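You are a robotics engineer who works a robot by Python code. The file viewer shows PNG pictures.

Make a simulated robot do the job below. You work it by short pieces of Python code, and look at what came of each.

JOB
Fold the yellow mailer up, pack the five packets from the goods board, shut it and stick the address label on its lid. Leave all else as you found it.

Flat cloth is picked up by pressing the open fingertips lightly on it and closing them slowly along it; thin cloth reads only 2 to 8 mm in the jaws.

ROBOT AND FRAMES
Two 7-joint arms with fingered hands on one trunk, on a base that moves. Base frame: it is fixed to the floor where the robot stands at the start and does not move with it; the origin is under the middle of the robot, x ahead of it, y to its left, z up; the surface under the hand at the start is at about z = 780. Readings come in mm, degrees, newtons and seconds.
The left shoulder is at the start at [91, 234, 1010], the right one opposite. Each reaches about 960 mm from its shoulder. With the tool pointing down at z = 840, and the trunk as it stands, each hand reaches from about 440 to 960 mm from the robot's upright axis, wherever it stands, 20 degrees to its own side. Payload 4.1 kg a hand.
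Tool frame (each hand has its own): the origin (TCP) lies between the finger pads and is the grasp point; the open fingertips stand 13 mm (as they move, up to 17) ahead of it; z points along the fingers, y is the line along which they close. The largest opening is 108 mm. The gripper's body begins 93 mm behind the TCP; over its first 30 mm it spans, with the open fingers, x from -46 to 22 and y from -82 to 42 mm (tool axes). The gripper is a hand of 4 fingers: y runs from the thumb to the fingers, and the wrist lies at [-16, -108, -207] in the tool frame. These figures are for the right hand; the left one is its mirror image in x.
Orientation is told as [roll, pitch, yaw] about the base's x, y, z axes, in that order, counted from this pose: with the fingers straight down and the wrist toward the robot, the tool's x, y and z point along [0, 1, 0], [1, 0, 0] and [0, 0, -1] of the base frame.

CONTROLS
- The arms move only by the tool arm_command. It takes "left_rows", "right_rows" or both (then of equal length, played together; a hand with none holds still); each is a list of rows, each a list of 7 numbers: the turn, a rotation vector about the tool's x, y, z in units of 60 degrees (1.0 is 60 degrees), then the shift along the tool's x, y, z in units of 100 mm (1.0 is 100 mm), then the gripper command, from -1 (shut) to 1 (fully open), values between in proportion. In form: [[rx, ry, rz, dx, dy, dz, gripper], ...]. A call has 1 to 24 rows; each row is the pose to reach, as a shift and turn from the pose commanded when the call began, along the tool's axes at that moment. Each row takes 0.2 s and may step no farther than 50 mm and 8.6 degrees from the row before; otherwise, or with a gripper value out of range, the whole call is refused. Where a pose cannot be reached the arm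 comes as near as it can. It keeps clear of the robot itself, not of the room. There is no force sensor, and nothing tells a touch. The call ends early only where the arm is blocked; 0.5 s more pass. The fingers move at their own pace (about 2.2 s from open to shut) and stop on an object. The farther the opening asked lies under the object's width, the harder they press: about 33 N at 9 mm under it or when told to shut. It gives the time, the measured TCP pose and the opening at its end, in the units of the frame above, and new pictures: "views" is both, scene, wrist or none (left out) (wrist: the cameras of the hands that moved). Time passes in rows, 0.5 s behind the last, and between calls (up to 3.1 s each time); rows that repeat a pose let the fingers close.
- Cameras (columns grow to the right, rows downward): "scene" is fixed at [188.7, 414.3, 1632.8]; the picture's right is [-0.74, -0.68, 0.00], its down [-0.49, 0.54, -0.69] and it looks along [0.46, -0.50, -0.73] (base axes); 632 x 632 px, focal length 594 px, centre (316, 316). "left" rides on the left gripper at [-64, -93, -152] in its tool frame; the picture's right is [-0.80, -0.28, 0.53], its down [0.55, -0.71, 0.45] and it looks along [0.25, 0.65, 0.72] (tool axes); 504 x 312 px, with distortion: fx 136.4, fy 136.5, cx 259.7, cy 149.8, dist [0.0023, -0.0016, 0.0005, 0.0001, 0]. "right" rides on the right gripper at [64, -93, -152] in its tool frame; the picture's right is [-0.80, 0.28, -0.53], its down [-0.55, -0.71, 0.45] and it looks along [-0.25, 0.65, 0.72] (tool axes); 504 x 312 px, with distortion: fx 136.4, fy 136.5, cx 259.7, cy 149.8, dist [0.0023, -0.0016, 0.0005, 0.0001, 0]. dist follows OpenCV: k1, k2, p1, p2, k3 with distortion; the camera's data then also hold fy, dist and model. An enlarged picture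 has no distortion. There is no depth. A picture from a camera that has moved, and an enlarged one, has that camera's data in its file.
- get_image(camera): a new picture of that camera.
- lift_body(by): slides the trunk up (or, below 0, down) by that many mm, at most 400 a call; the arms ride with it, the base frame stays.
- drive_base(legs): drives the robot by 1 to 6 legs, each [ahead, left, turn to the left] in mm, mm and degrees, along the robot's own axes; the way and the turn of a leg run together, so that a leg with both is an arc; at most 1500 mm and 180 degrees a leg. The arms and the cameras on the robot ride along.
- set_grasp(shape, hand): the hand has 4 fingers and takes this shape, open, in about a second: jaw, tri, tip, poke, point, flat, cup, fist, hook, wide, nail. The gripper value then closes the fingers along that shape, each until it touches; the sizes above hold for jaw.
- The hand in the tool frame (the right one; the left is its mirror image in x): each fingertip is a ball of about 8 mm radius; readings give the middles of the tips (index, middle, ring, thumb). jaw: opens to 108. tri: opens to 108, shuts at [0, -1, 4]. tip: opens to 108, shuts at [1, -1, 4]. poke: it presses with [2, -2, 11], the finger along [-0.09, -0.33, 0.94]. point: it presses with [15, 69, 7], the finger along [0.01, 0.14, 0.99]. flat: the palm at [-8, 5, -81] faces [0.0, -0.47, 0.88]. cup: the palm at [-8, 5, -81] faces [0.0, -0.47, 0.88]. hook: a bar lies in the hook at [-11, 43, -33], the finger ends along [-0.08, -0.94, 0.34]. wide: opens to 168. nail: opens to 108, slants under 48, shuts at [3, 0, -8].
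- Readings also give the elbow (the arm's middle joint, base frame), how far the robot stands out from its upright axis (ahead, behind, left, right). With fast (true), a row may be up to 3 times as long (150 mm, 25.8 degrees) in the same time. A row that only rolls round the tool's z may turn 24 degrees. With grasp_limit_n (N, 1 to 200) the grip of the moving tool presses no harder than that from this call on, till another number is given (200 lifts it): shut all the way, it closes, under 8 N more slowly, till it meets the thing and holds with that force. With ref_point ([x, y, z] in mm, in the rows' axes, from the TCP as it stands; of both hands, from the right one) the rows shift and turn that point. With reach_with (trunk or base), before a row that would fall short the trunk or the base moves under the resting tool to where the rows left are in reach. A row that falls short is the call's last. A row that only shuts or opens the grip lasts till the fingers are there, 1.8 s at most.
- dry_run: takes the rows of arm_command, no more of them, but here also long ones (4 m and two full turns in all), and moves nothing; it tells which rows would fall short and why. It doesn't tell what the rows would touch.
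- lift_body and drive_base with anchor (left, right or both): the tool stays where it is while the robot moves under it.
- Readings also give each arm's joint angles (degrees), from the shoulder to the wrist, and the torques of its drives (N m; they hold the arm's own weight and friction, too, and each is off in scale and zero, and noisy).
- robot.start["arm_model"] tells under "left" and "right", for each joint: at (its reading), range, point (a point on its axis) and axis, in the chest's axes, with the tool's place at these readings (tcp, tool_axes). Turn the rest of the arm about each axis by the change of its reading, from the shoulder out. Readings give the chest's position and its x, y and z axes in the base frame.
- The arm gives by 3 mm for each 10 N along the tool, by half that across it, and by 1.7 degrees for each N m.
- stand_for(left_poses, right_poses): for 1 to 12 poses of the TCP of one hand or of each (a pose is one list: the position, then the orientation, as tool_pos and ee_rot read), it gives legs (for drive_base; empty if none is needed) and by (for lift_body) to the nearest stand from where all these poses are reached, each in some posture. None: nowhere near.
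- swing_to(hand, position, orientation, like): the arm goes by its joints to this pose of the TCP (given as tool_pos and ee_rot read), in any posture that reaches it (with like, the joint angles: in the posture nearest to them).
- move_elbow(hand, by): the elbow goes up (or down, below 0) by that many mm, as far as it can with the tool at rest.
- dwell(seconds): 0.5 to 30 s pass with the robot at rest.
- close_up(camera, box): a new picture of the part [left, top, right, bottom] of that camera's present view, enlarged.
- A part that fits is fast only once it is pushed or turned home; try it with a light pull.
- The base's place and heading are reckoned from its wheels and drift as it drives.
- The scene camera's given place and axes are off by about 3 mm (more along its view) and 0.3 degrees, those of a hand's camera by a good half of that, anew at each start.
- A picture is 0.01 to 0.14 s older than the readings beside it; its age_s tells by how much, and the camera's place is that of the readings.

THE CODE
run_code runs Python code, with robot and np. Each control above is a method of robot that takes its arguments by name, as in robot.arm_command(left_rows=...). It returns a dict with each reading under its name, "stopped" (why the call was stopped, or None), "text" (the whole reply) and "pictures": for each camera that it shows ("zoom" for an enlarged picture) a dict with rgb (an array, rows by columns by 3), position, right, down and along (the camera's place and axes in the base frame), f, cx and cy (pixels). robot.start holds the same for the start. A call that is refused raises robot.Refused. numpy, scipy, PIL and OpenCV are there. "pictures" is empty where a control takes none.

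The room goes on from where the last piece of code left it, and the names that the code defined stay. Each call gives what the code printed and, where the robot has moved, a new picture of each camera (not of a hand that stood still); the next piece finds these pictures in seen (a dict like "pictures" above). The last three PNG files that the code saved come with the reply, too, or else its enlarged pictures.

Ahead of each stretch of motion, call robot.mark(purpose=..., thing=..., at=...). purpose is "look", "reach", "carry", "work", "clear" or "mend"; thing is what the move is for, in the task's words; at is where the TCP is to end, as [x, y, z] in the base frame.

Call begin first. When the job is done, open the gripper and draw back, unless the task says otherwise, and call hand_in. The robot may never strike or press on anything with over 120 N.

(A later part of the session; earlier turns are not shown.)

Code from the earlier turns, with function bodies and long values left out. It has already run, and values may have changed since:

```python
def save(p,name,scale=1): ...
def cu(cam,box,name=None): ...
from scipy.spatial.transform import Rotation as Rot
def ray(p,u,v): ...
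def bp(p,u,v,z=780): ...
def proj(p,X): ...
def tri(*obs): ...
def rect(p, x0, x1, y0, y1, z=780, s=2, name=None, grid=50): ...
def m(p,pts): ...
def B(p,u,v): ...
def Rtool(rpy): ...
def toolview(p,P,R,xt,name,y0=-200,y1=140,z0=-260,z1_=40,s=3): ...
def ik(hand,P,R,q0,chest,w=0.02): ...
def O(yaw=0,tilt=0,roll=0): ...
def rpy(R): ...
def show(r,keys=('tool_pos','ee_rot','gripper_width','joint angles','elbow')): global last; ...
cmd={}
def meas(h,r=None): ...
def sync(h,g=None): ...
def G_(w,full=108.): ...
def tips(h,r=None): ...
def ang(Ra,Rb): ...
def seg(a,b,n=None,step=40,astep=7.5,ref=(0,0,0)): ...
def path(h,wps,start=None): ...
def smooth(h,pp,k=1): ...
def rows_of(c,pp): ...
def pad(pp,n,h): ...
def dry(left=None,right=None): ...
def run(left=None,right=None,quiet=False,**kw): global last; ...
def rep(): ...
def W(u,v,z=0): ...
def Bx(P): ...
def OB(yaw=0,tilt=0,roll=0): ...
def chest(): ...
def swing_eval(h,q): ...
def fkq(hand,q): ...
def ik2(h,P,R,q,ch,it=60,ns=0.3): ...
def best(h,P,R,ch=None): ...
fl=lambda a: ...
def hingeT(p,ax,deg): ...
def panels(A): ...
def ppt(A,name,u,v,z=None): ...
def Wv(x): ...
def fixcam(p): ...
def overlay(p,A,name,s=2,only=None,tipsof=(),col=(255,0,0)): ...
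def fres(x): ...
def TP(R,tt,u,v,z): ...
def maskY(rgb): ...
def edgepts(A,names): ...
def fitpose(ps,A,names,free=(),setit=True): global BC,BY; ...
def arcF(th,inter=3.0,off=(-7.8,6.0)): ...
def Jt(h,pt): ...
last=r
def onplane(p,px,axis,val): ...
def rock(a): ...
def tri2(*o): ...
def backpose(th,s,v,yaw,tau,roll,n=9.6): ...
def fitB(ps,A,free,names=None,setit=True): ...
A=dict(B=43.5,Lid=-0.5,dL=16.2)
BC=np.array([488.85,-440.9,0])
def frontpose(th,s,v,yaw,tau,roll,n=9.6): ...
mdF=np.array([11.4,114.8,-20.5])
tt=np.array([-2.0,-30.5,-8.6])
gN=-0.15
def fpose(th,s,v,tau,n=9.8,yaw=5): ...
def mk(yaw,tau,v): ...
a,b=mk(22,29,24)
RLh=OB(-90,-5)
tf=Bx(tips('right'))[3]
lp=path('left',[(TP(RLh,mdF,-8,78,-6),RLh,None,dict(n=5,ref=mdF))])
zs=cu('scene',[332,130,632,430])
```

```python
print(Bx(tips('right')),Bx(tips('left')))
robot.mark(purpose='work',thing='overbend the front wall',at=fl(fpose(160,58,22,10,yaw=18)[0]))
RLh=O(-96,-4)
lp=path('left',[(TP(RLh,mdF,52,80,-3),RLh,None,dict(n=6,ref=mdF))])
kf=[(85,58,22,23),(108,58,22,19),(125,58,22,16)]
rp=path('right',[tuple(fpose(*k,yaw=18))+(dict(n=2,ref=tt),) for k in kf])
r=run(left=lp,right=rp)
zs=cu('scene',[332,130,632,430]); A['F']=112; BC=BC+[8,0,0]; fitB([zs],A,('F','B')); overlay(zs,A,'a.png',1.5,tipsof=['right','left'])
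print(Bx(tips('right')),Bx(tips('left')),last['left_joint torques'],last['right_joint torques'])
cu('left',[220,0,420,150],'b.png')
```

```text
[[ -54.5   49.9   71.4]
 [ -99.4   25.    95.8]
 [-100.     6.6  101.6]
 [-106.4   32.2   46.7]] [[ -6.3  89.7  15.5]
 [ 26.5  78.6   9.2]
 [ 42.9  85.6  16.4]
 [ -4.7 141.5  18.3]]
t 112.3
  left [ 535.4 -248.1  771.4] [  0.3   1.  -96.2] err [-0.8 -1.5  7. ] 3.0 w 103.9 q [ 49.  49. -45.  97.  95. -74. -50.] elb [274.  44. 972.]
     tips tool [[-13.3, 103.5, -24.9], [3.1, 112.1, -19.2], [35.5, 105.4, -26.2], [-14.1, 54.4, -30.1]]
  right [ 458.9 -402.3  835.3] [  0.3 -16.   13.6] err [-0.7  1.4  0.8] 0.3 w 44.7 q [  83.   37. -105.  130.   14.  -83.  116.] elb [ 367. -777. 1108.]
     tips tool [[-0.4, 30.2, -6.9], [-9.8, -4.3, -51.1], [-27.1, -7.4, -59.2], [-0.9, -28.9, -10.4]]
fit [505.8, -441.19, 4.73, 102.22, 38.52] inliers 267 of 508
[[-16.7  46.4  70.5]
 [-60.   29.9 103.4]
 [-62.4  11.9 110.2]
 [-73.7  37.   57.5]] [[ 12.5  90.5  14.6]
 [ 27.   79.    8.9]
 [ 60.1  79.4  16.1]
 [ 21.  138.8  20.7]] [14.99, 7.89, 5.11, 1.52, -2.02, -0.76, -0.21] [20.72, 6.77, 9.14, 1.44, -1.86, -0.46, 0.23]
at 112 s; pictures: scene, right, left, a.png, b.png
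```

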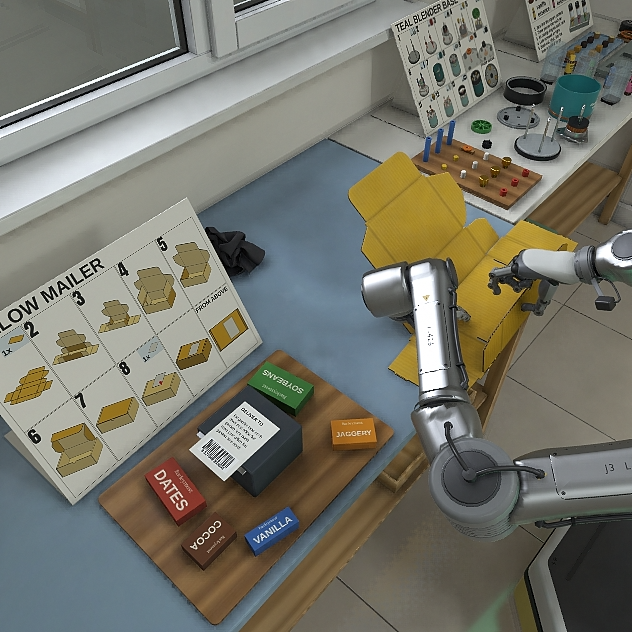

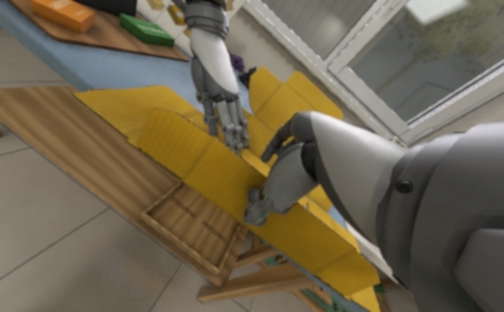

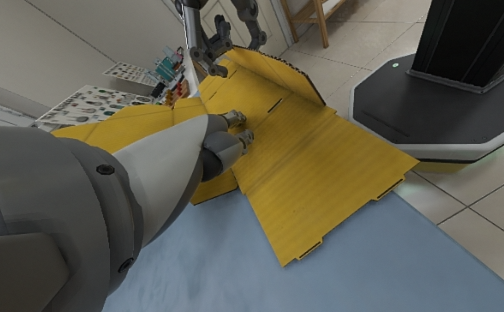

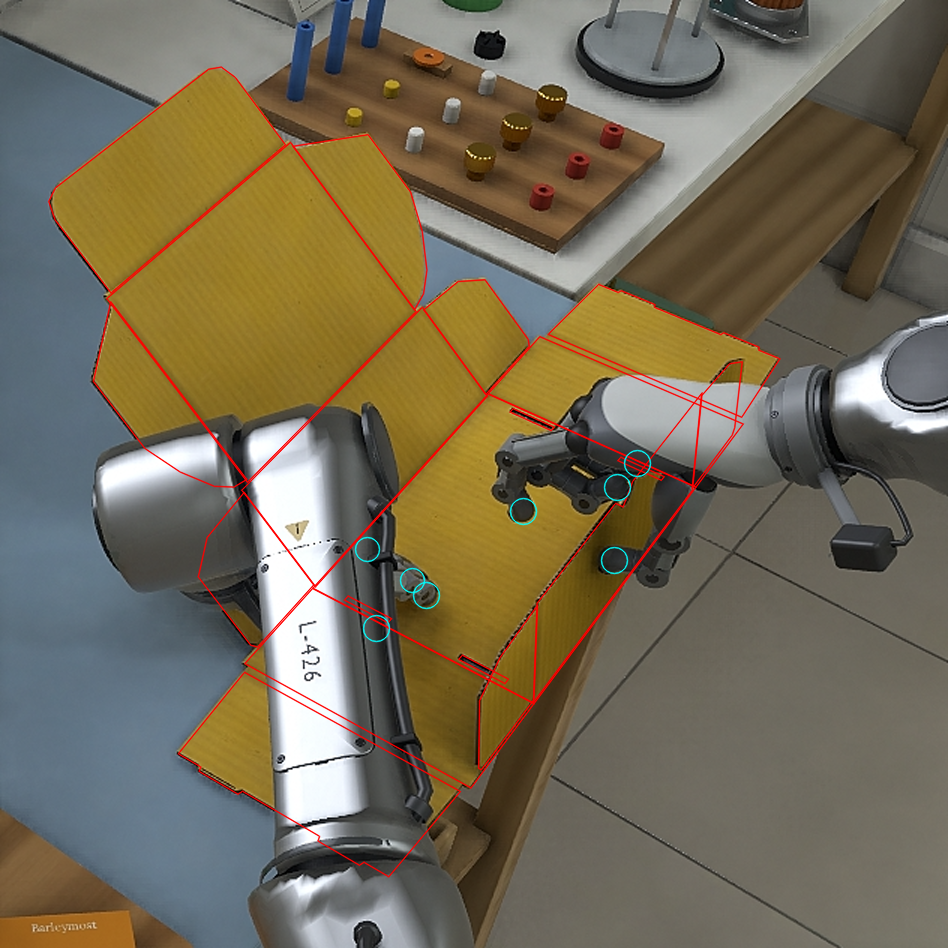

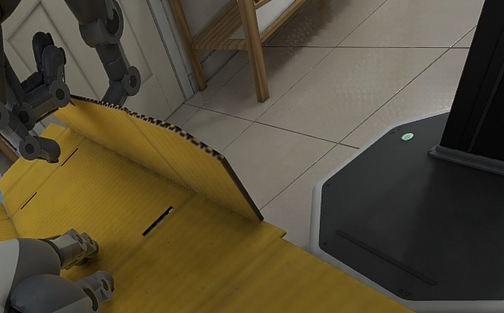

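```python
kf=[(122,58,28,16),(142,57,26,13),(158,56,25,11),(168,56,25,10)]
rp=path('right',[tuple(fpose(*k,yaw=10))+(dict(n=2,ref=tt),) for k in kf])
r=run(right=rp)
print(Bx(tips('right')),Bx(tips('left')),last['right_joint torques'])
zs=cu('scene',[332,130,632,430]); AA=dict(A,F=165); overlay(zs,AA,'a.png',1.5,tipsof=['right','left'])
cu('left',[220,30,380,180],'b.png')
```

```text
t 114.4
  left [ 535.8 -248.   770.9] [  0.7   1.7 -95.4] err [-0.4 -1.4  6.5] 2.5 w 103.9 q [ 49.  48. -45.  96.  93. -73. -49.] elb [273.  43. 977.]
     tips tool [[-11.4, 103.3, -25.5], [13.1, 114.5, -20.8], [35.5, 105.4, -26.2], [-14.1, 54.4, -30.1]]
  right [ 507.7 -405.   813.1] [ 0.2 -9.6 14.7] err [-3.5  3.2 13.8] 0.4 w 45.9 q [  83.   38. -103.  119.   22.  -69.  108.] elb [ 368. -779. 1114.]
     tips tool [[-0.4, 30.2, -6.9], [-9.8, -4.3, -51.1], [-27.1, -7.4, -59.2], [-1.6, -33.1, -11.2]]
[[ 33.1  40.4  45.1]
 [ -6.   23.9  82.9]
 [ -7.3   6.   90.3]
 [-28.8  28.3  38.8]] [[ 16.   89.7  13.4]
 [ 38.2  74.5   8.7]
 [ 61.8  79.4  14.6]
 [ 21.9 138.2  19.4]] [11.97, 6.92, 0.41, -2.98, 1.44, -0.5, -0.16]
at 114 s; pictures: scene, right, a.png, b.png
```

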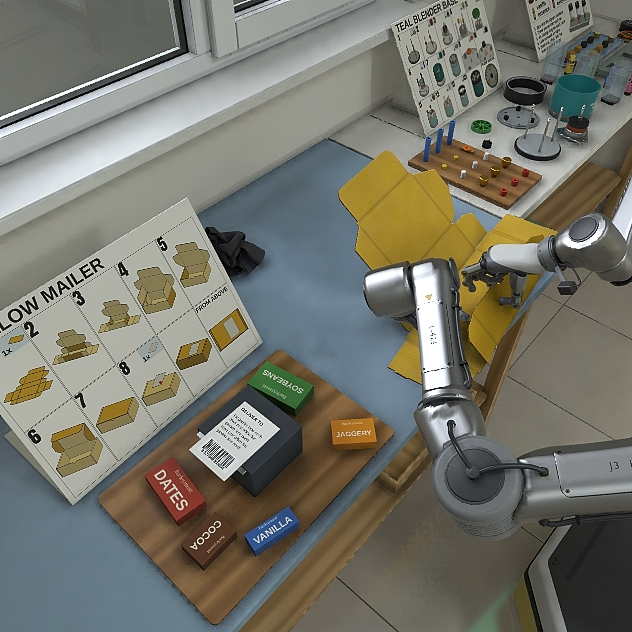

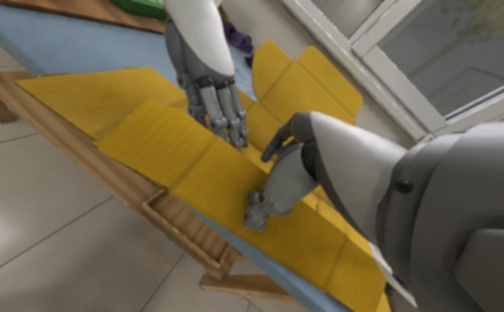

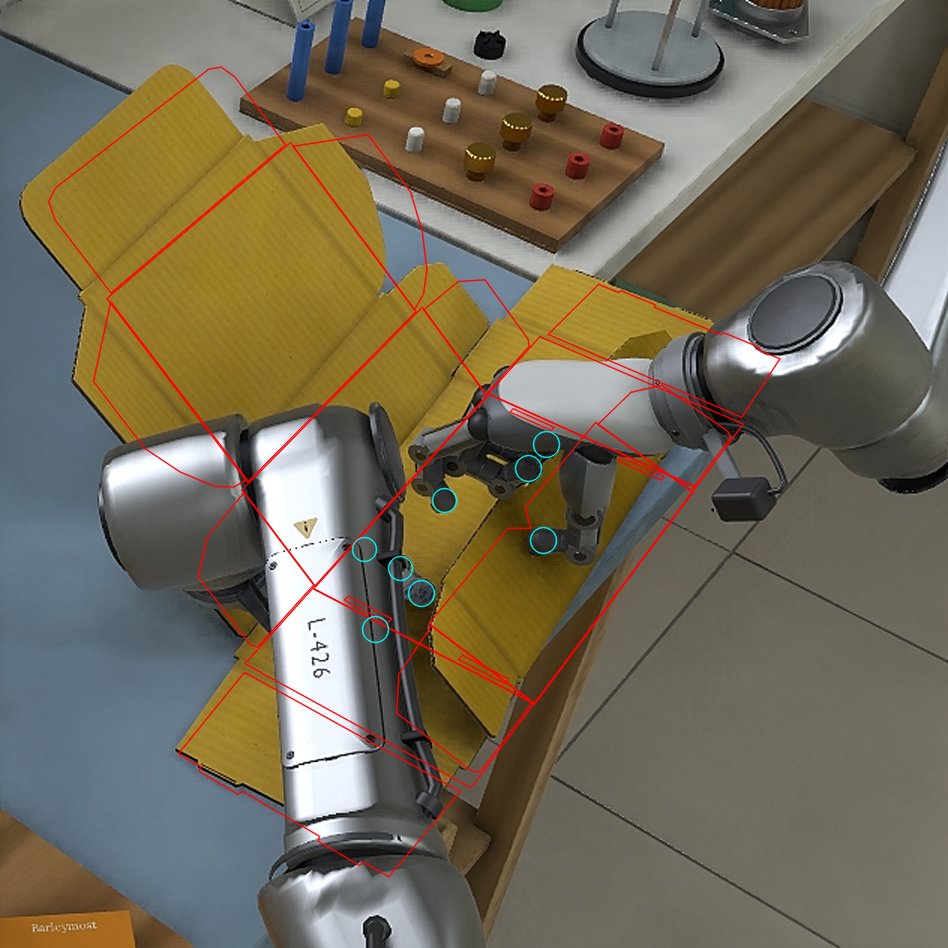

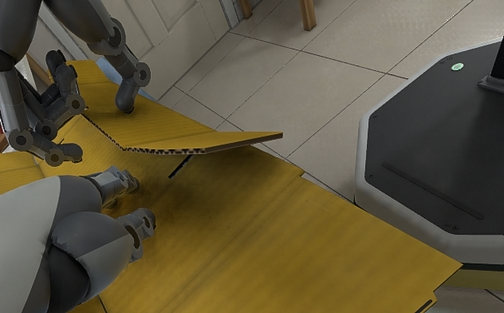

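```python
zs_hold=zs
robot.mark(purpose='clear',thing='front wall',at=fl(fpose(55,62,25,22,yaw=10)[0]))
kf=[(135,60,26,13),(105,62,26,18),(75,62,26,22),(50,62,26,25)]
rp=path('right',[tuple(fpose(*k,yaw=10))+(dict(n=n,ref=tt),) for k,n in zip(kf,(1,2,2,2))])
r=run(right=rp)
zs=cu('scene',[332,130,632,430]); A['F']=70; BC=BC+[14,0,0]; BY=9; fitB([zs],A,('F','B')); overlay(zs,A,'a.png',1.5,tipsof=['right','left'])
print(Bx(tips('right')),Bx(tips('left')),last['right_joint torques'])
pl=cu('left',[220,0,420,150]); overlay(pl,A,'b.png',2)
AA=dict(A,F=130); overlay(zs_hold,AA,'c.png',1.5)
```

```text
t 116.3
  left [ 538.5 -248.9  770.4] [  0.6   1.6 -95.4] err [ 2.3 -2.3  6. ] 2.5 w 103.9 q [ 49.  48. -45.  97.  93. -73. -49.] elb [272.  42. 980.]
     tips tool [[-11.4, 103.3, -25.5], [11.7, 114.3, -21.5], [35.5, 105.4, -26.2], [-14.1, 54.4, -30.1]]
  right [ 409.9 -412.9  828.7] [  0.6 -25.1  14.6] err [-1.3  2.6  1.2] 0.6 w 46.5 q [  76.   35. -111.  135.   -5.  -95.  118.] elb [ 359. -782. 1058.]
     tips tool [[-0.4, 30.2, -6.9], [-9.8, -4.3, -51.1], [-27.1, -7.4, -59.2], [-1.5, -30.5, -7.4]]
fit [525.75, -445.22, 8.34, 71.76, 38.42] inliers 279 of 508
[[ -85.6   51.    68. ]
 [-134.2   35.7   93.3]
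 [-138.4   17.8   99.1]
 [-140.3   43.9   42.6]] [[  5.1  94.2  13.1]
 [ 25.   78.1   9. ]
 [ 50.1  81.   14.2]
 [ 14.  142.2  19. ]] [18.84, 4.66, 7.76, 4.58, -1.46, -0.45, 0.09]
at 116 s; pictures: scene, right, a.png, b.png, c.png
```

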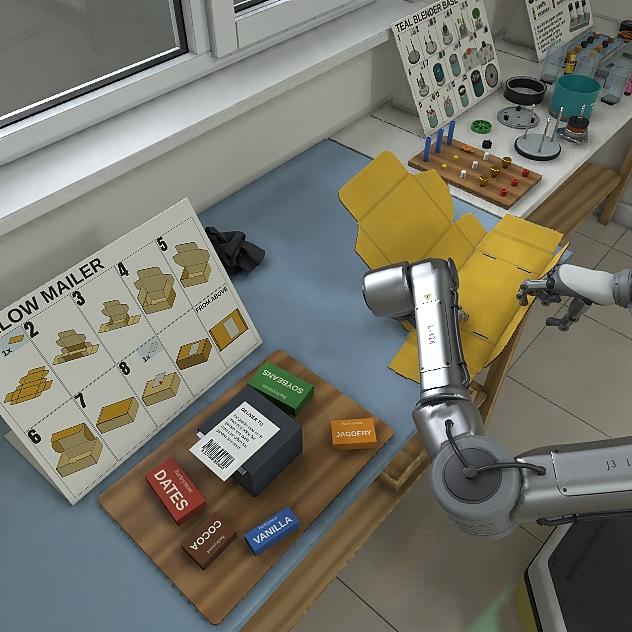

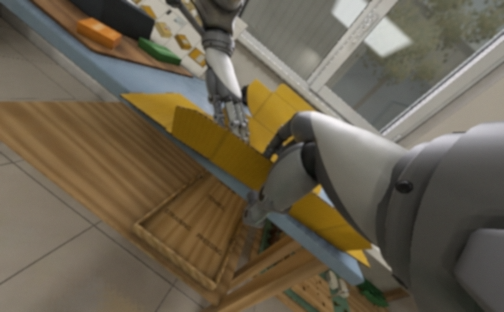

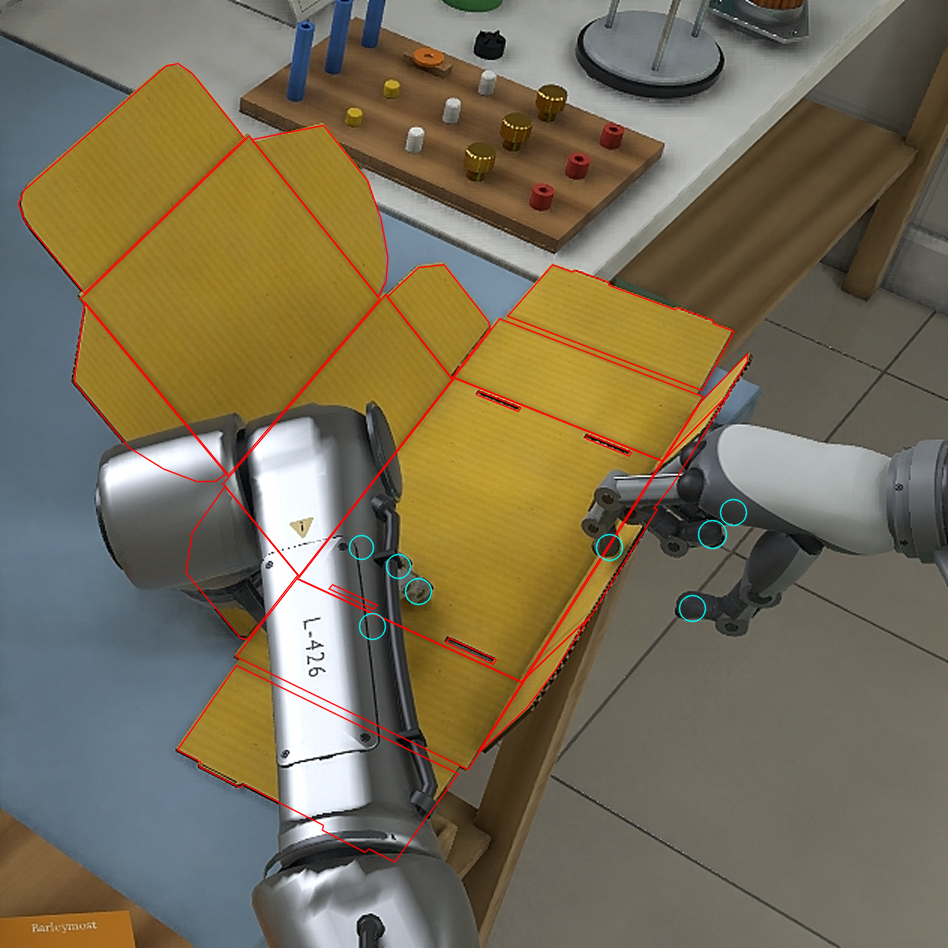

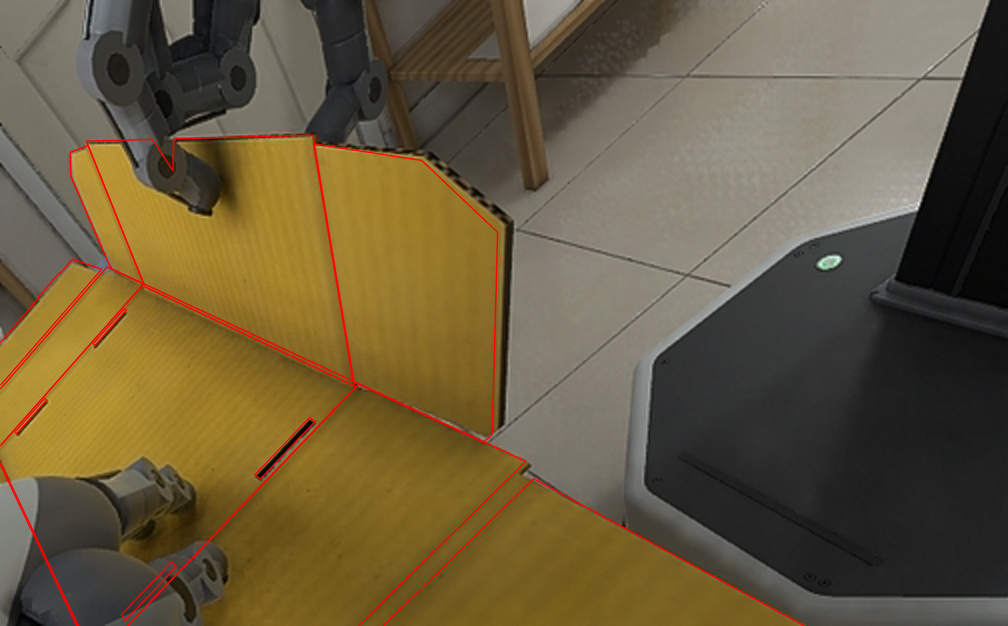

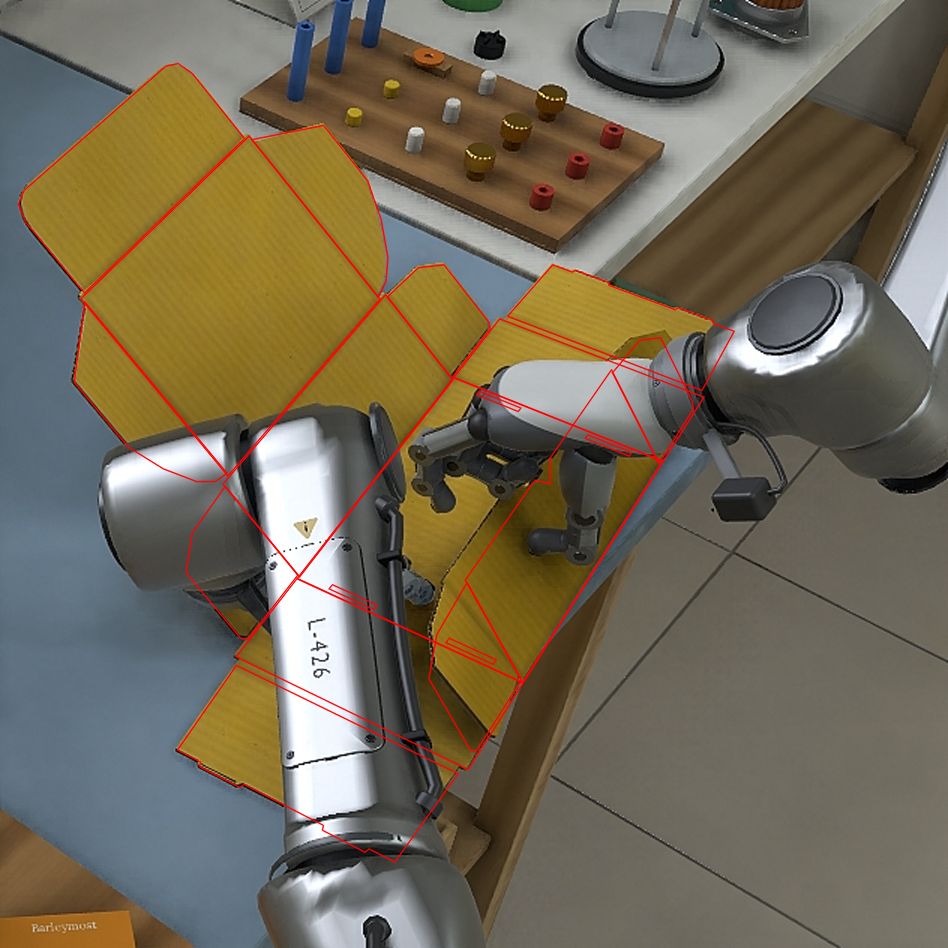

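```python
cu('left',[232,22,292,60],'a.png'); cu('scene',[505,275,555,325],'b.png')
AA=dict(A,F=138,eFL=-10,eFR=-10); overlay(zs_hold,AA,'c.png',1.5)
```

```text
at 116 s; pictures: a.png, b.png, c.png
```

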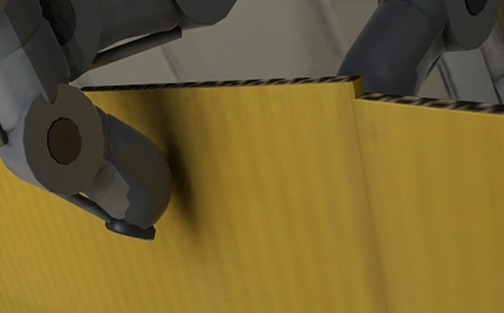

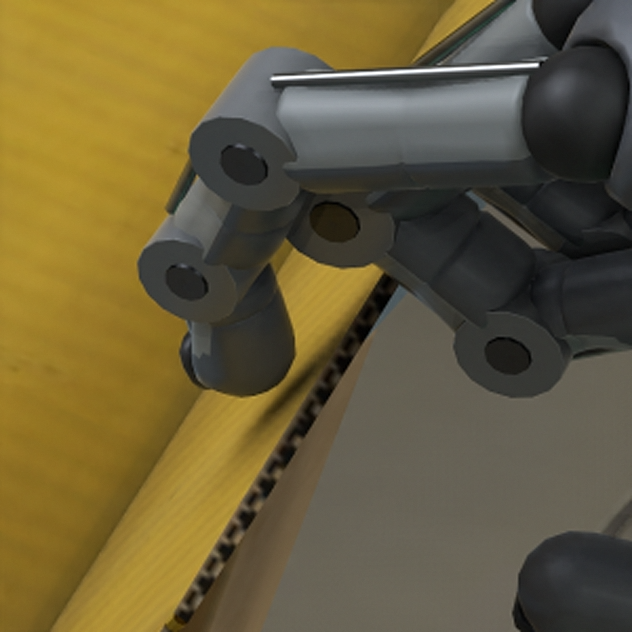

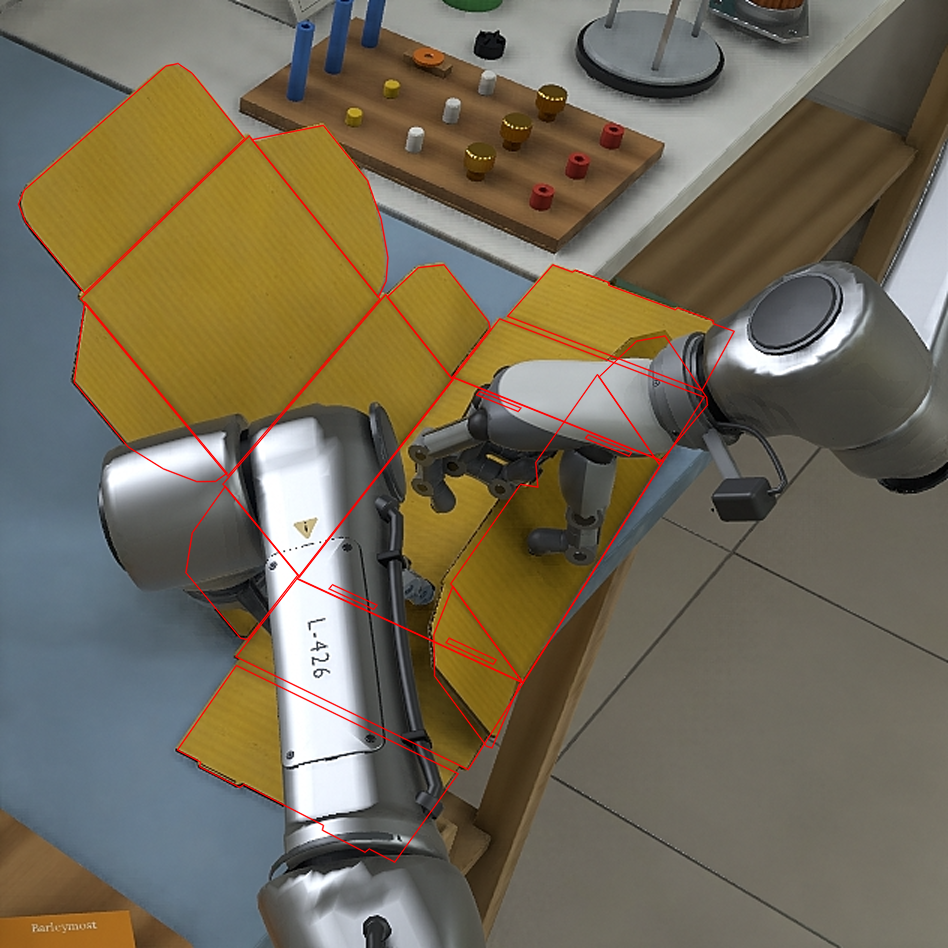

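```python
ixR=np.array([12.5,104.1,-26.3])
def backposeR(th,s,v,yaw,tau,roll,n=9.6):
    t=np.radians(th); X=W(75.3+s*np.cos(t)+n*np.sin(t),v,1.4+s*np.sin(t)-n*np.cos(t))
    ax=W(0,-1,0)-W(0,0,0)
    R=Rot.from_rotvec(ax*np.radians(roll)).as_matrix()@OB(yaw,tau)
    return [X-R@ixR,R,1.0]
kR=[(28,150,-205,52,15,0),(33,140,-110,55,18,3),(50,115,-85,66,24,14),(70,100,-85,80,28,20),(90,95,-85,90,28,27),(115,92,-85,92,26,40),(136,90,-85,92,20,55)]
for k in kR:
    P,R,g=backposeR(*k); q,e,mg,pts=best('right',P,R); print(k,q.round(0),round(e),round(mg),'wr',pts[5].round(0),'cam',(P+R@np.array([64,-93,-152])).round(0))
sync('right')
P0_,R0_,_=backposeR(*kR[0])
rp=smooth('right',path('right',[(cmd['right'][0]+[0,-10,35],None,None,dict(n=1)),(W(-20,-230,110),OB(35,15),0.6,dict(n=5)),(P0_+[0,0,25],R0_,1.0,dict(n=5))]))
full=rp+path('right',[tuple(backposeR(*k))+(dict(n=2,ref=ixR),) for k in kR],start=rp[-1])
dry(right=full)
RLh=OB(-90,-4)
lp=path('left',[(cmd['left'][0]+[0,0,20],OB(-96,-1),None,dict(n=2,ref=mdF)),(TP(RLh,mdF,-24,100,16),RLh,None,dict(n=3,ref=mdF)),(TP(RLh,mdF,-24,100,-5),RLh,None,dict(n=3))])
robot.mark(purpose='reach',thing='back of the lid',at=fl(P0_))
r=run(left=lp,right=rp,quiet=True)
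r=robot.set_grasp(shape='flat',hand='right'); last=r; rep()
zs=cu('scene',[332,130,632,430]); fitB([zs],A,('F','B')); overlay(zs,A,'a.png',1.5,tipsof=['right','left'])
print(Bx(tips('right')),Bx(tips('left')),last['left_joint torques'])
```

```text
(28, 150, -205, 52, 15, 0) [ 59.  41. -39.  49. 105. -61. -61.] 0 47 wr [ 666. -850.  963.] cam [ 610. -785.  914.]
(33, 140, -110, 55, 18, 3) [ 54.  41. -42.  67. 102. -50. -52.] 0 62 wr [ 642. -769.  949.] cam [ 587. -705.  899.]
(50, 115, -85, 66, 24, 14) [ 49.  38. -33.  66. 111. -54. -76.] 0 53 wr [ 632. -774.  919.] cam [ 577. -716.  863.]
(70, 100, -85, 80, 28, 20) [ 53.  35. -28.  54. 116. -71. -96.] 0 44 wr [ 657. -788.  922.] cam [ 596. -744.  858.]
(90, 95, -85, 90, 28, 27) [  55.   37.  -30.   56.  118.  -76. -105.] 0 39 wr [ 660. -787.  943.] cam [ 602. -755.  869.]
(115, 92, -85, 92, 26, 40) [  46.   43.  -30.   76.  117.  -65. -109.] 0 47 wr [ 606. -791.  946.] cam [ 567. -762.  861.]
(136, 90, -85, 92, 20, 55) [  38.   52.  -34.   94.  115.  -46. -115.] 0 49 wr [ 536. -793.  937.] cam [ 523. -764.  844.]
every row is in reach
right fingertips at the last pose, as now bent (base frame): [[608.0, -584.0, 838.0], [597.0, -632.0, 864.0], [603.0, -637.0, 883.0], [635.0, -638.0, 830.0]]
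Traceback (most recent call last):
  File "code76", line 19, in <module>
    r=run(left=lp,right=rp,quiet=True)
  File "code17", line 55, in run
    r=robot.arm_command(**a,**kw); last=r
Refused: row 3 steps farther than a row can; nothing moved
at 116 s; pictures: scene
```

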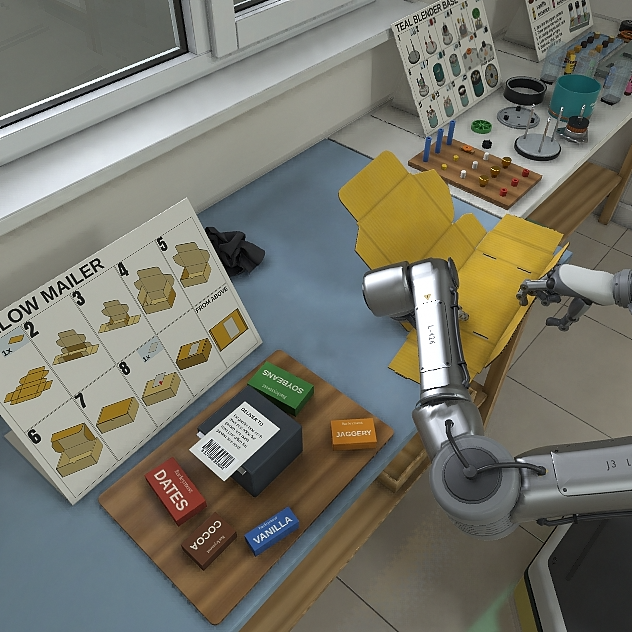

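```python
def subdiv(pl):
    n=len(next(iter(pl.values()))); out={h:[] for h in pl}; prev={h:cmd[h] for h in pl}
    for i in range(n):
        k=max(1,max(int(np.ceil(max(np.linalg.norm(pl[h][i][0]-prev[h][0])/48.5,ang(pl[h][i][1],prev[h][1])/8.3))) for h in pl))
        for h in pl: out[h]+=seg(prev[h],pl[h][i],n=k); prev[h]=pl[h][i]
    return out
def run(left=None,right=None,quiet=False,**kw):
    global last
    n=max(len(left or []),len(right or []))
    pl=subdiv({h:pad(pp,n,h) for h,pp in (('left',left),('right',right)) if pp}); n=len(next(iter(pl.values())))
    nch=int(np.ceil(n/24)); sz=int(np.ceil(n/nch))
    for i in range(0,n,sz):
        a={h+'_rows':rows_of(cmd[h],pp[i:i+sz]) for h,pp in pl.items()}
        r=robot.arm_command(**a,**kw); last=r
        for h,pp in pl.items(): cmd[h]=list(pp[i:i+sz][-1])
        if r['stopped'] or 'short' in r['text']:
            print('STOPPED',r['stopped']); print(r['text'][:400])
            for h in pl: sync(h)
            rep(); raise RuntimeError('stopped')
    if not quiet: rep()
    return r
rp=smooth('right',path('right',[(cmd['right'][0]+[-3,-15,58],None,None,dict(n=2)),(W(20,-250,115),OB(40,15),1.0,dict(n=7))]))
r=run(left=lp,right=rp,quiet=True)
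r=robot.set_grasp(shape='flat',hand='right'); last=r; rep()
zs=cu('scene',[332,130,632,430]); fitB([zs],A,('F','B')); overlay(zs,A,'a.png',1.5,tipsof=['right','left'])
print(Bx(tips('right')),Bx(tips('left')),last['left_joint torques'])
```

```text
t 120.3
  left [ 461.1 -240.1  766.8] [  0.6   1.4 -82. ] err [ 1.7 -3.4  4.4] 2.7 w 0.4 q [ 38.  57. -44. 118.  82. -64. -26.] elb [206.  97. 970.]
     tips tool [[-12.7, 104.3, -27.1], [11.9, 116.7, -23.3], [34.7, 106.5, -26.3], [-14.1, 54.4, -30.1]]
  right [ 581.1 -688.4  896.7] [ -0.4 -15.   48.4] err [-0.7  1.3  1.9] 0.4 w 103.9 q [  90.   77. -118.  102.    6.   11.   84.] elb [ 216. -964. 1220.]
     tips tool [[12.5, 100.6, -23.3], [-11.5, 112.2, -17.5], [-34.6, 101.5, -21.4], [13.4, 51.3, -26.9]]
fit [527.41, -445.35, 8.27, 71.49, 38.02] inliers 309 of 508
[[  79.7 -179.8  165.4]
 [ 104.9 -190.   162.9]
 [ 111.1 -215.   164.1]
 [  42.  -210.4  156.1]] [[-49.6 107.8  11.4]
 [-25.   95.4   7.6]
 [ -2.2 105.4  11.1]
 [-50.8 157.6  15.6]] [10.36, 11.27, 5.55, 0.88, -1.24, -2.01, -0.17]
at 120 s; pictures: scene, right, left, a.png
```

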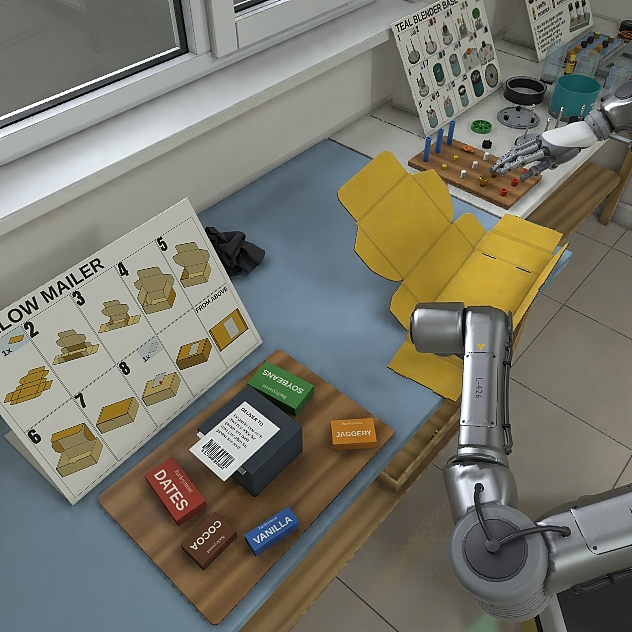

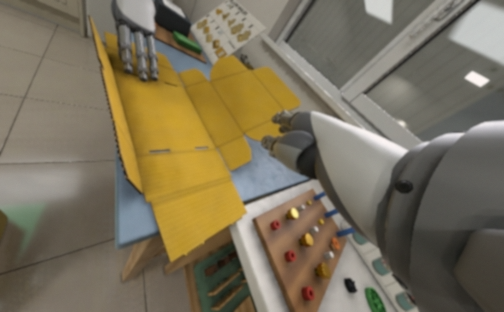

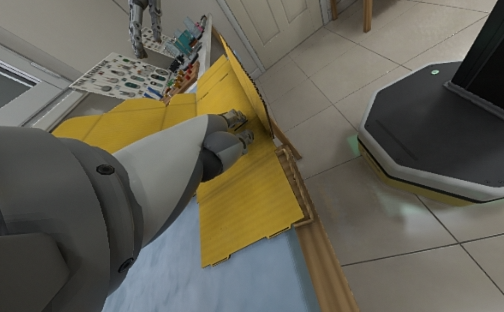

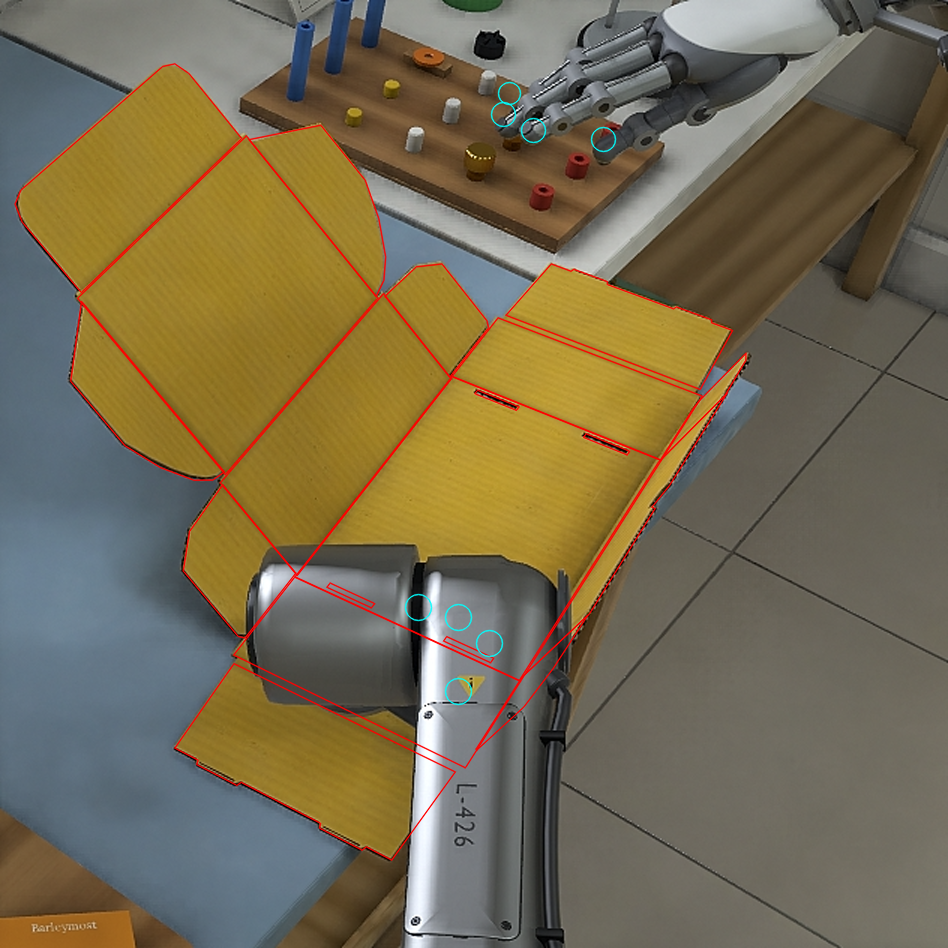

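```python
sync('right',1.0)
ixR=np.array([12.5,102,-24.5])
ent=path('right',[tuple(backposeR(*kR[0]))+(dict(n=5,ref=ixR),)])
full=ent+path('right',[tuple(backposeR(*k))+(dict(n=3,ref=ixR),) for k in kR[1:]],start=ent[-1])
dry(right=full)
def simpath(h,pp,ns=0.0):
    q=np.array(last[h+'_joint angles'],float); out=[]
    for P,R,g in pp:
        q,e,mg,pts=ik2(h,P,R,q,chest(),it=12,ns=ns); out.append(np.r_[q,e,pts[3]])
    return np.array(out).round(0)
print(simpath('right',full)[::3])
```

```text
every row is in reach
right fingertips at the last pose, as now bent (base frame): [[560.0, -529.0, 849.0], [571.0, -515.0, 868.0], [588.0, -523.0, 886.0], [578.0, -576.0, 842.0]]
[[  87.   73. -116.   93.    8.   16.   82.    0.  247. -952. 1197.]
 [  79.   54. -117.   58.   14.   39.   76.    0.  322. -880. 1121.]
 [  76.   47. -114.   52.   16.   40.   71.    0.  342. -843. 1087.]
 [  70.   47. -103.   58.   16.   40.   55.    0.  332. -854. 1061.]
 [  69.   44. -101.   49.   14.   56.   44.    0.  336. -838. 1043.]
 [  70.   43. -103.   45.   11.   65.   37.    0.  342. -830. 1048.]
 [  69.   51.  -98.   60.    6.   56.   26.    0.  319. -875. 1065.]
 [  61.   60.  -88.   79.    3.   39.   11.    0.  272. -929. 1059.]]
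at 120 s; pictures: scene
```

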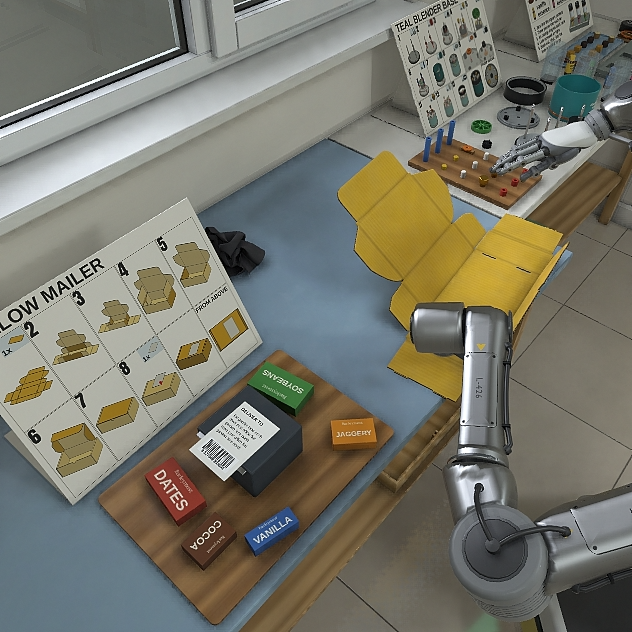

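```python
robot.mark(purpose='work',thing='overbend the back wall',at=fl(backposeR(*kR[-1])[0]))
lp=path('left',[(cmd['left'][0]+[0,0,-3],None,None,dict(n=2))])
pp=ent+path('right',[tuple(backposeR(*k))+(dict(n=n,ref=ixR),) for k,n in zip(kR[1:6],(3,2,3,2,3))],start=ent[-1])
r=run(left=lp,right=pp)
zs=cu('scene',[332,130,632,430]); AA=dict(A,B=115); overlay(zs,AA,'a.png',1.5,tipsof=['right'])
pl=cu('left',[150,0,400,200]); overlay(pl,AA,'b.png',2)
print(Bx(tips('right')),Bx(tips('left')))
```

```text
t 124.9
  left [ 461.3 -241.3  767.2] [  0.8   0.5 -81.9] err [ 1.9 -4.6  7.8] 3.6 w 0.4 q [ 37.  57. -44. 118.  82. -63. -27.] elb [204. 102. 967.]
     tips tool [[-12.7, 104.3, -27.1], [10.7, 115.4, -21.4], [34.7, 106.5, -26.3], [-14.1, 54.4, -30.1]]
  right [ 651.8 -597.4  826.3] [-42.1 -18.5 116.7] err [ 1.9 -2.7 -1.1] 0.5 w 0.0 q [ 68.  53. -96.  64.   5.  53.  22.] elb [ 303. -888. 1065.]
     tips tool [[13.3, 105.0, -26.8], [-11.8, 113.8, -21.5], [-35.0, 104.9, -26.5], [13.8, 52.7, -30.0]]
[[  44.4  -86.    90.2]
 [  64.1  -74.9  105.2]
 [  81.9  -84.4  120.7]
 [  57.9 -134.5   75.6]] [[-49.5 106.9  13.4]
 [-26.   95.8   7.9]
 [ -2.1 104.6  13.3]
 [-50.8 156.8  16.8]]
at 125 s; pictures: scene, right, a.png, b.png
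```

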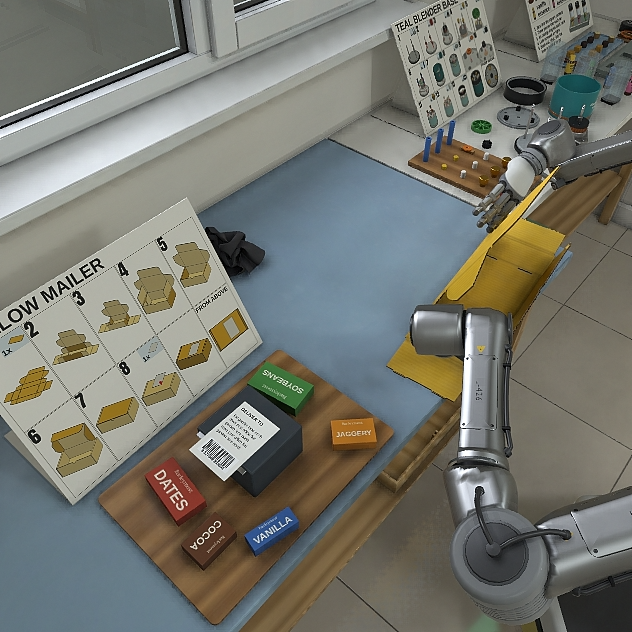

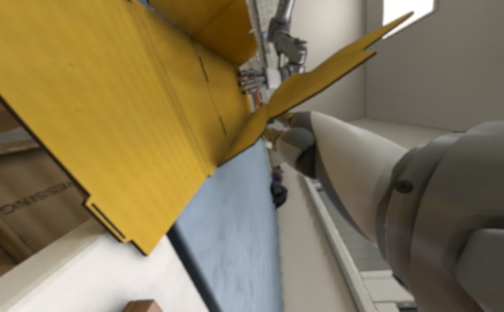

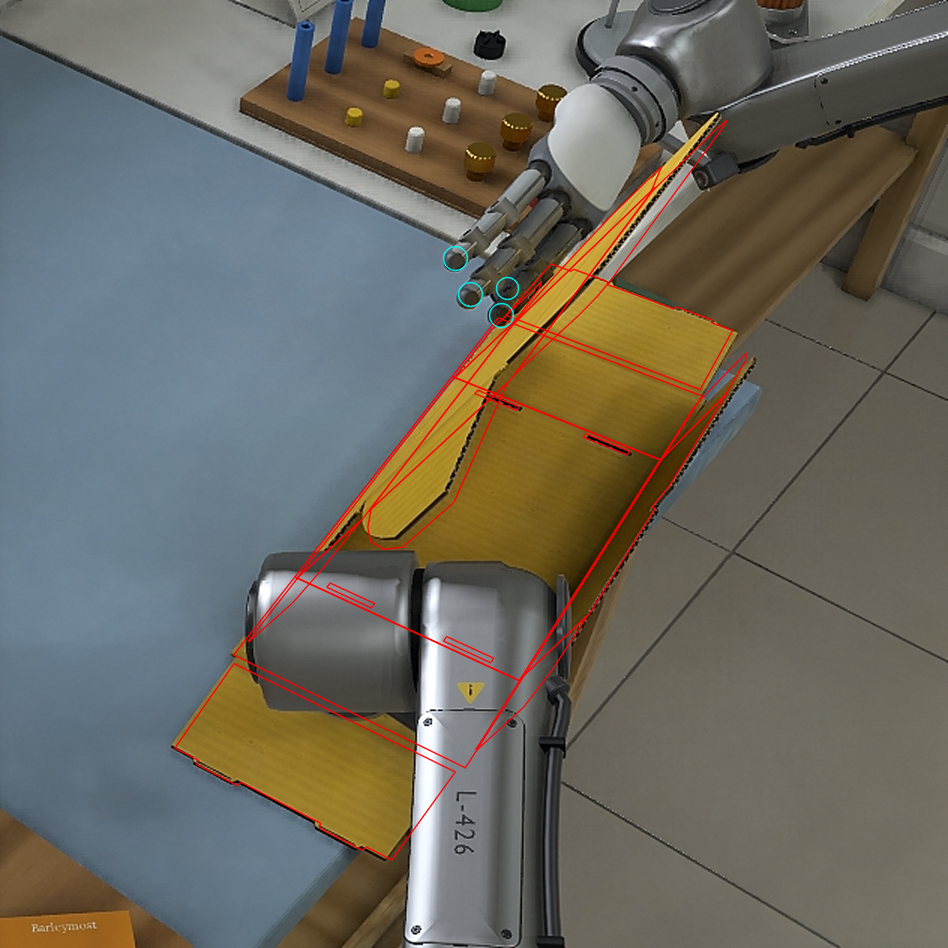

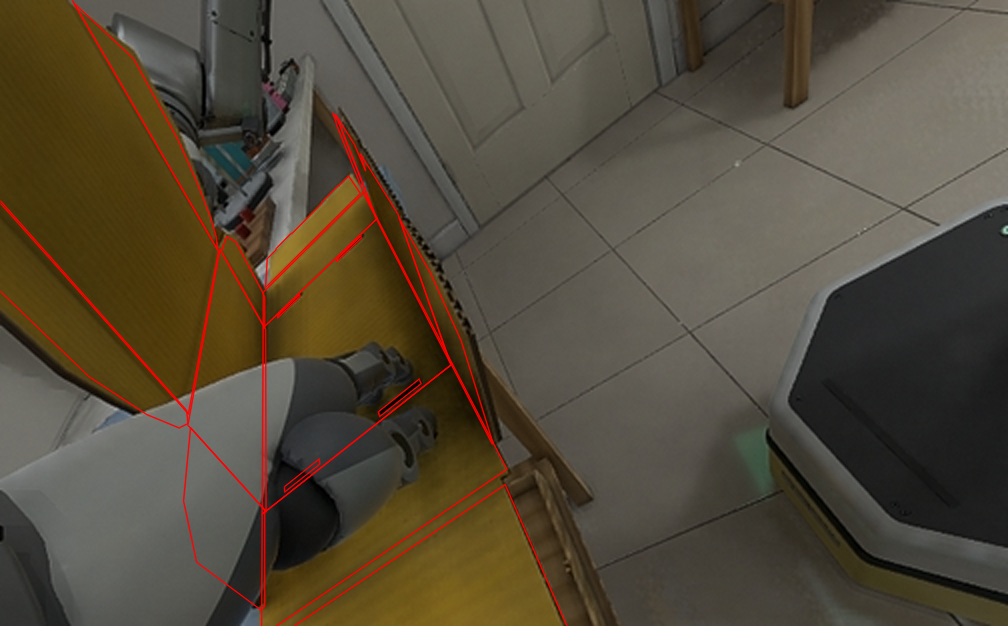

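```python
pp=path('right',[tuple(backposeR(139,90,-85,92,20,55))+(dict(n=4,ref=ixR),)])
r=run(right=pp)
zs_hold=cu('scene',[332,130,632,430]); overlay(zs_hold,dict(A,B=138),'a.png',1.5,tipsof=['right'])
print(Bx(tips('right')),Bx(tips('left')),last['right_joint torques'])
kb=[(112,92,-85,90,26,38),(85,98,-88,85,27,24),(55,110,-100,72,24,12),(42,112,-205,68,15,3)]
robot.mark(purpose='clear',thing='lid of the mailer',at=fl(backposeR(*kb[-1])[0]))
pp=path('right',[tuple(backposeR(*k))+(dict(n=3,ref=ixR),) for k in kb])
r=run(right=pp)
zs=cu('scene',[332,110,632,410]); A['B']=55; fitB([zs],A,('F','B','Lid')); overlay(zs,A,'b.png',1.5,tipsof=['right'])
```

```text
t 126.4
  left [ 461.3 -241.1  767.5] [  0.8   0.5 -81.8] err [ 1.9 -4.4  8.1] 3.6 w 0.4 q [ 37.  57. -43. 118.  82. -63. -26.] elb [204. 101. 968.]
     tips tool [[-12.7, 104.3, -27.1], [10.7, 115.4, -21.4], [34.7, 106.5, -26.3], [-14.1, 54.4, -30.1]]
  right [ 623.4 -609.   826. ] [-55.7  -9.7 115.5] err [ 2.  -3.5 -1. ] 0.6 w 0.0 q [ 58.  62. -84.  84.   2.  34.   6.] elb [ 248. -944. 1052.]
     tips tool [[12.9, 108.8, -34.2], [-11.8, 113.8, -21.5], [-35.0, 104.9, -26.5], [13.8, 52.7, -30.0]]
[[   6.2  -85.2   73. ]
 [  28.7  -75.4   86.9]
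 [  40.9  -84.7  107.1]
 [  25.2 -136.7   60.5]] [[-49.2 107.1  13.7]
 [-25.8  96.    8.2]
 [ -1.8 104.9  13.6]
 [-50.6 157.   17.1]] [20.22, 11.59, 9.31, 2.4, 0.37, 0.95, 0.24]
STOPPED None
time: 129.7
left_tool_pos: [460.8, -241.7, 767.3]
left_ee_rot: [0.8, 0.5, -81.9]
left_gripper_width: 0.4
left_shape: flat
left_fingertips: [[-12.7, 104.3, -27.1], [12.5, 113.7, -20.6], [34.7, 106.5, -26.3], [-14.1, 54.4, -30.1]]
left_joint angles: [37.1, 57.3, -43.6, 118.1, 82.0, -63.0, -26.5]
left_joint torques: [7.57, 12.08, 3.52, -0.99, -1.78, -3.02, -0.07]
left_elbow: [205.4, 97.8, 966.2]
righ
t 129.7
  left [ 460.8 -241.7  767.3] [  0.8   0.5 -81.9] err [ 1.4 -5.   7.9] 3.6 w 0.4 q [ 37.  57. -44. 118.  82. -63. -26.] elb [205.  98. 966.]
     tips tool [[-12.7, 104.3, -27.1], [12.5, 113.7, -20.6], [34.7, 106.5, -26.3], [-14.1, 54.4, -30.1]]
  right [ 712.  -699.   794.8] [ -4.1 -18.2  78.2] err [0. 0. 0.] 0.0 w 103.7 q [  72.   33. -147.   14.   45.   78.   63.] elb [ 346. -786. 1025.]
     tips tool [[12.4, 104.0, -26.1], [-11.8, 113.8, -21.5], [-35.0, 104.9, -26.5], [13.8, 52.7, -30.0]]
Traceback (most recent call last):
  File "code80", line 9, in <module>
    r=run(right=pp)
  File "code77", line 20, in run
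    rep(); raise RuntimeError('stopped')
           ^^^^^^^^^^^^^^^^^^^^^^^^^^^^^
RuntimeError: stopped
at 130 s; pictures: scene, right, a.png
```

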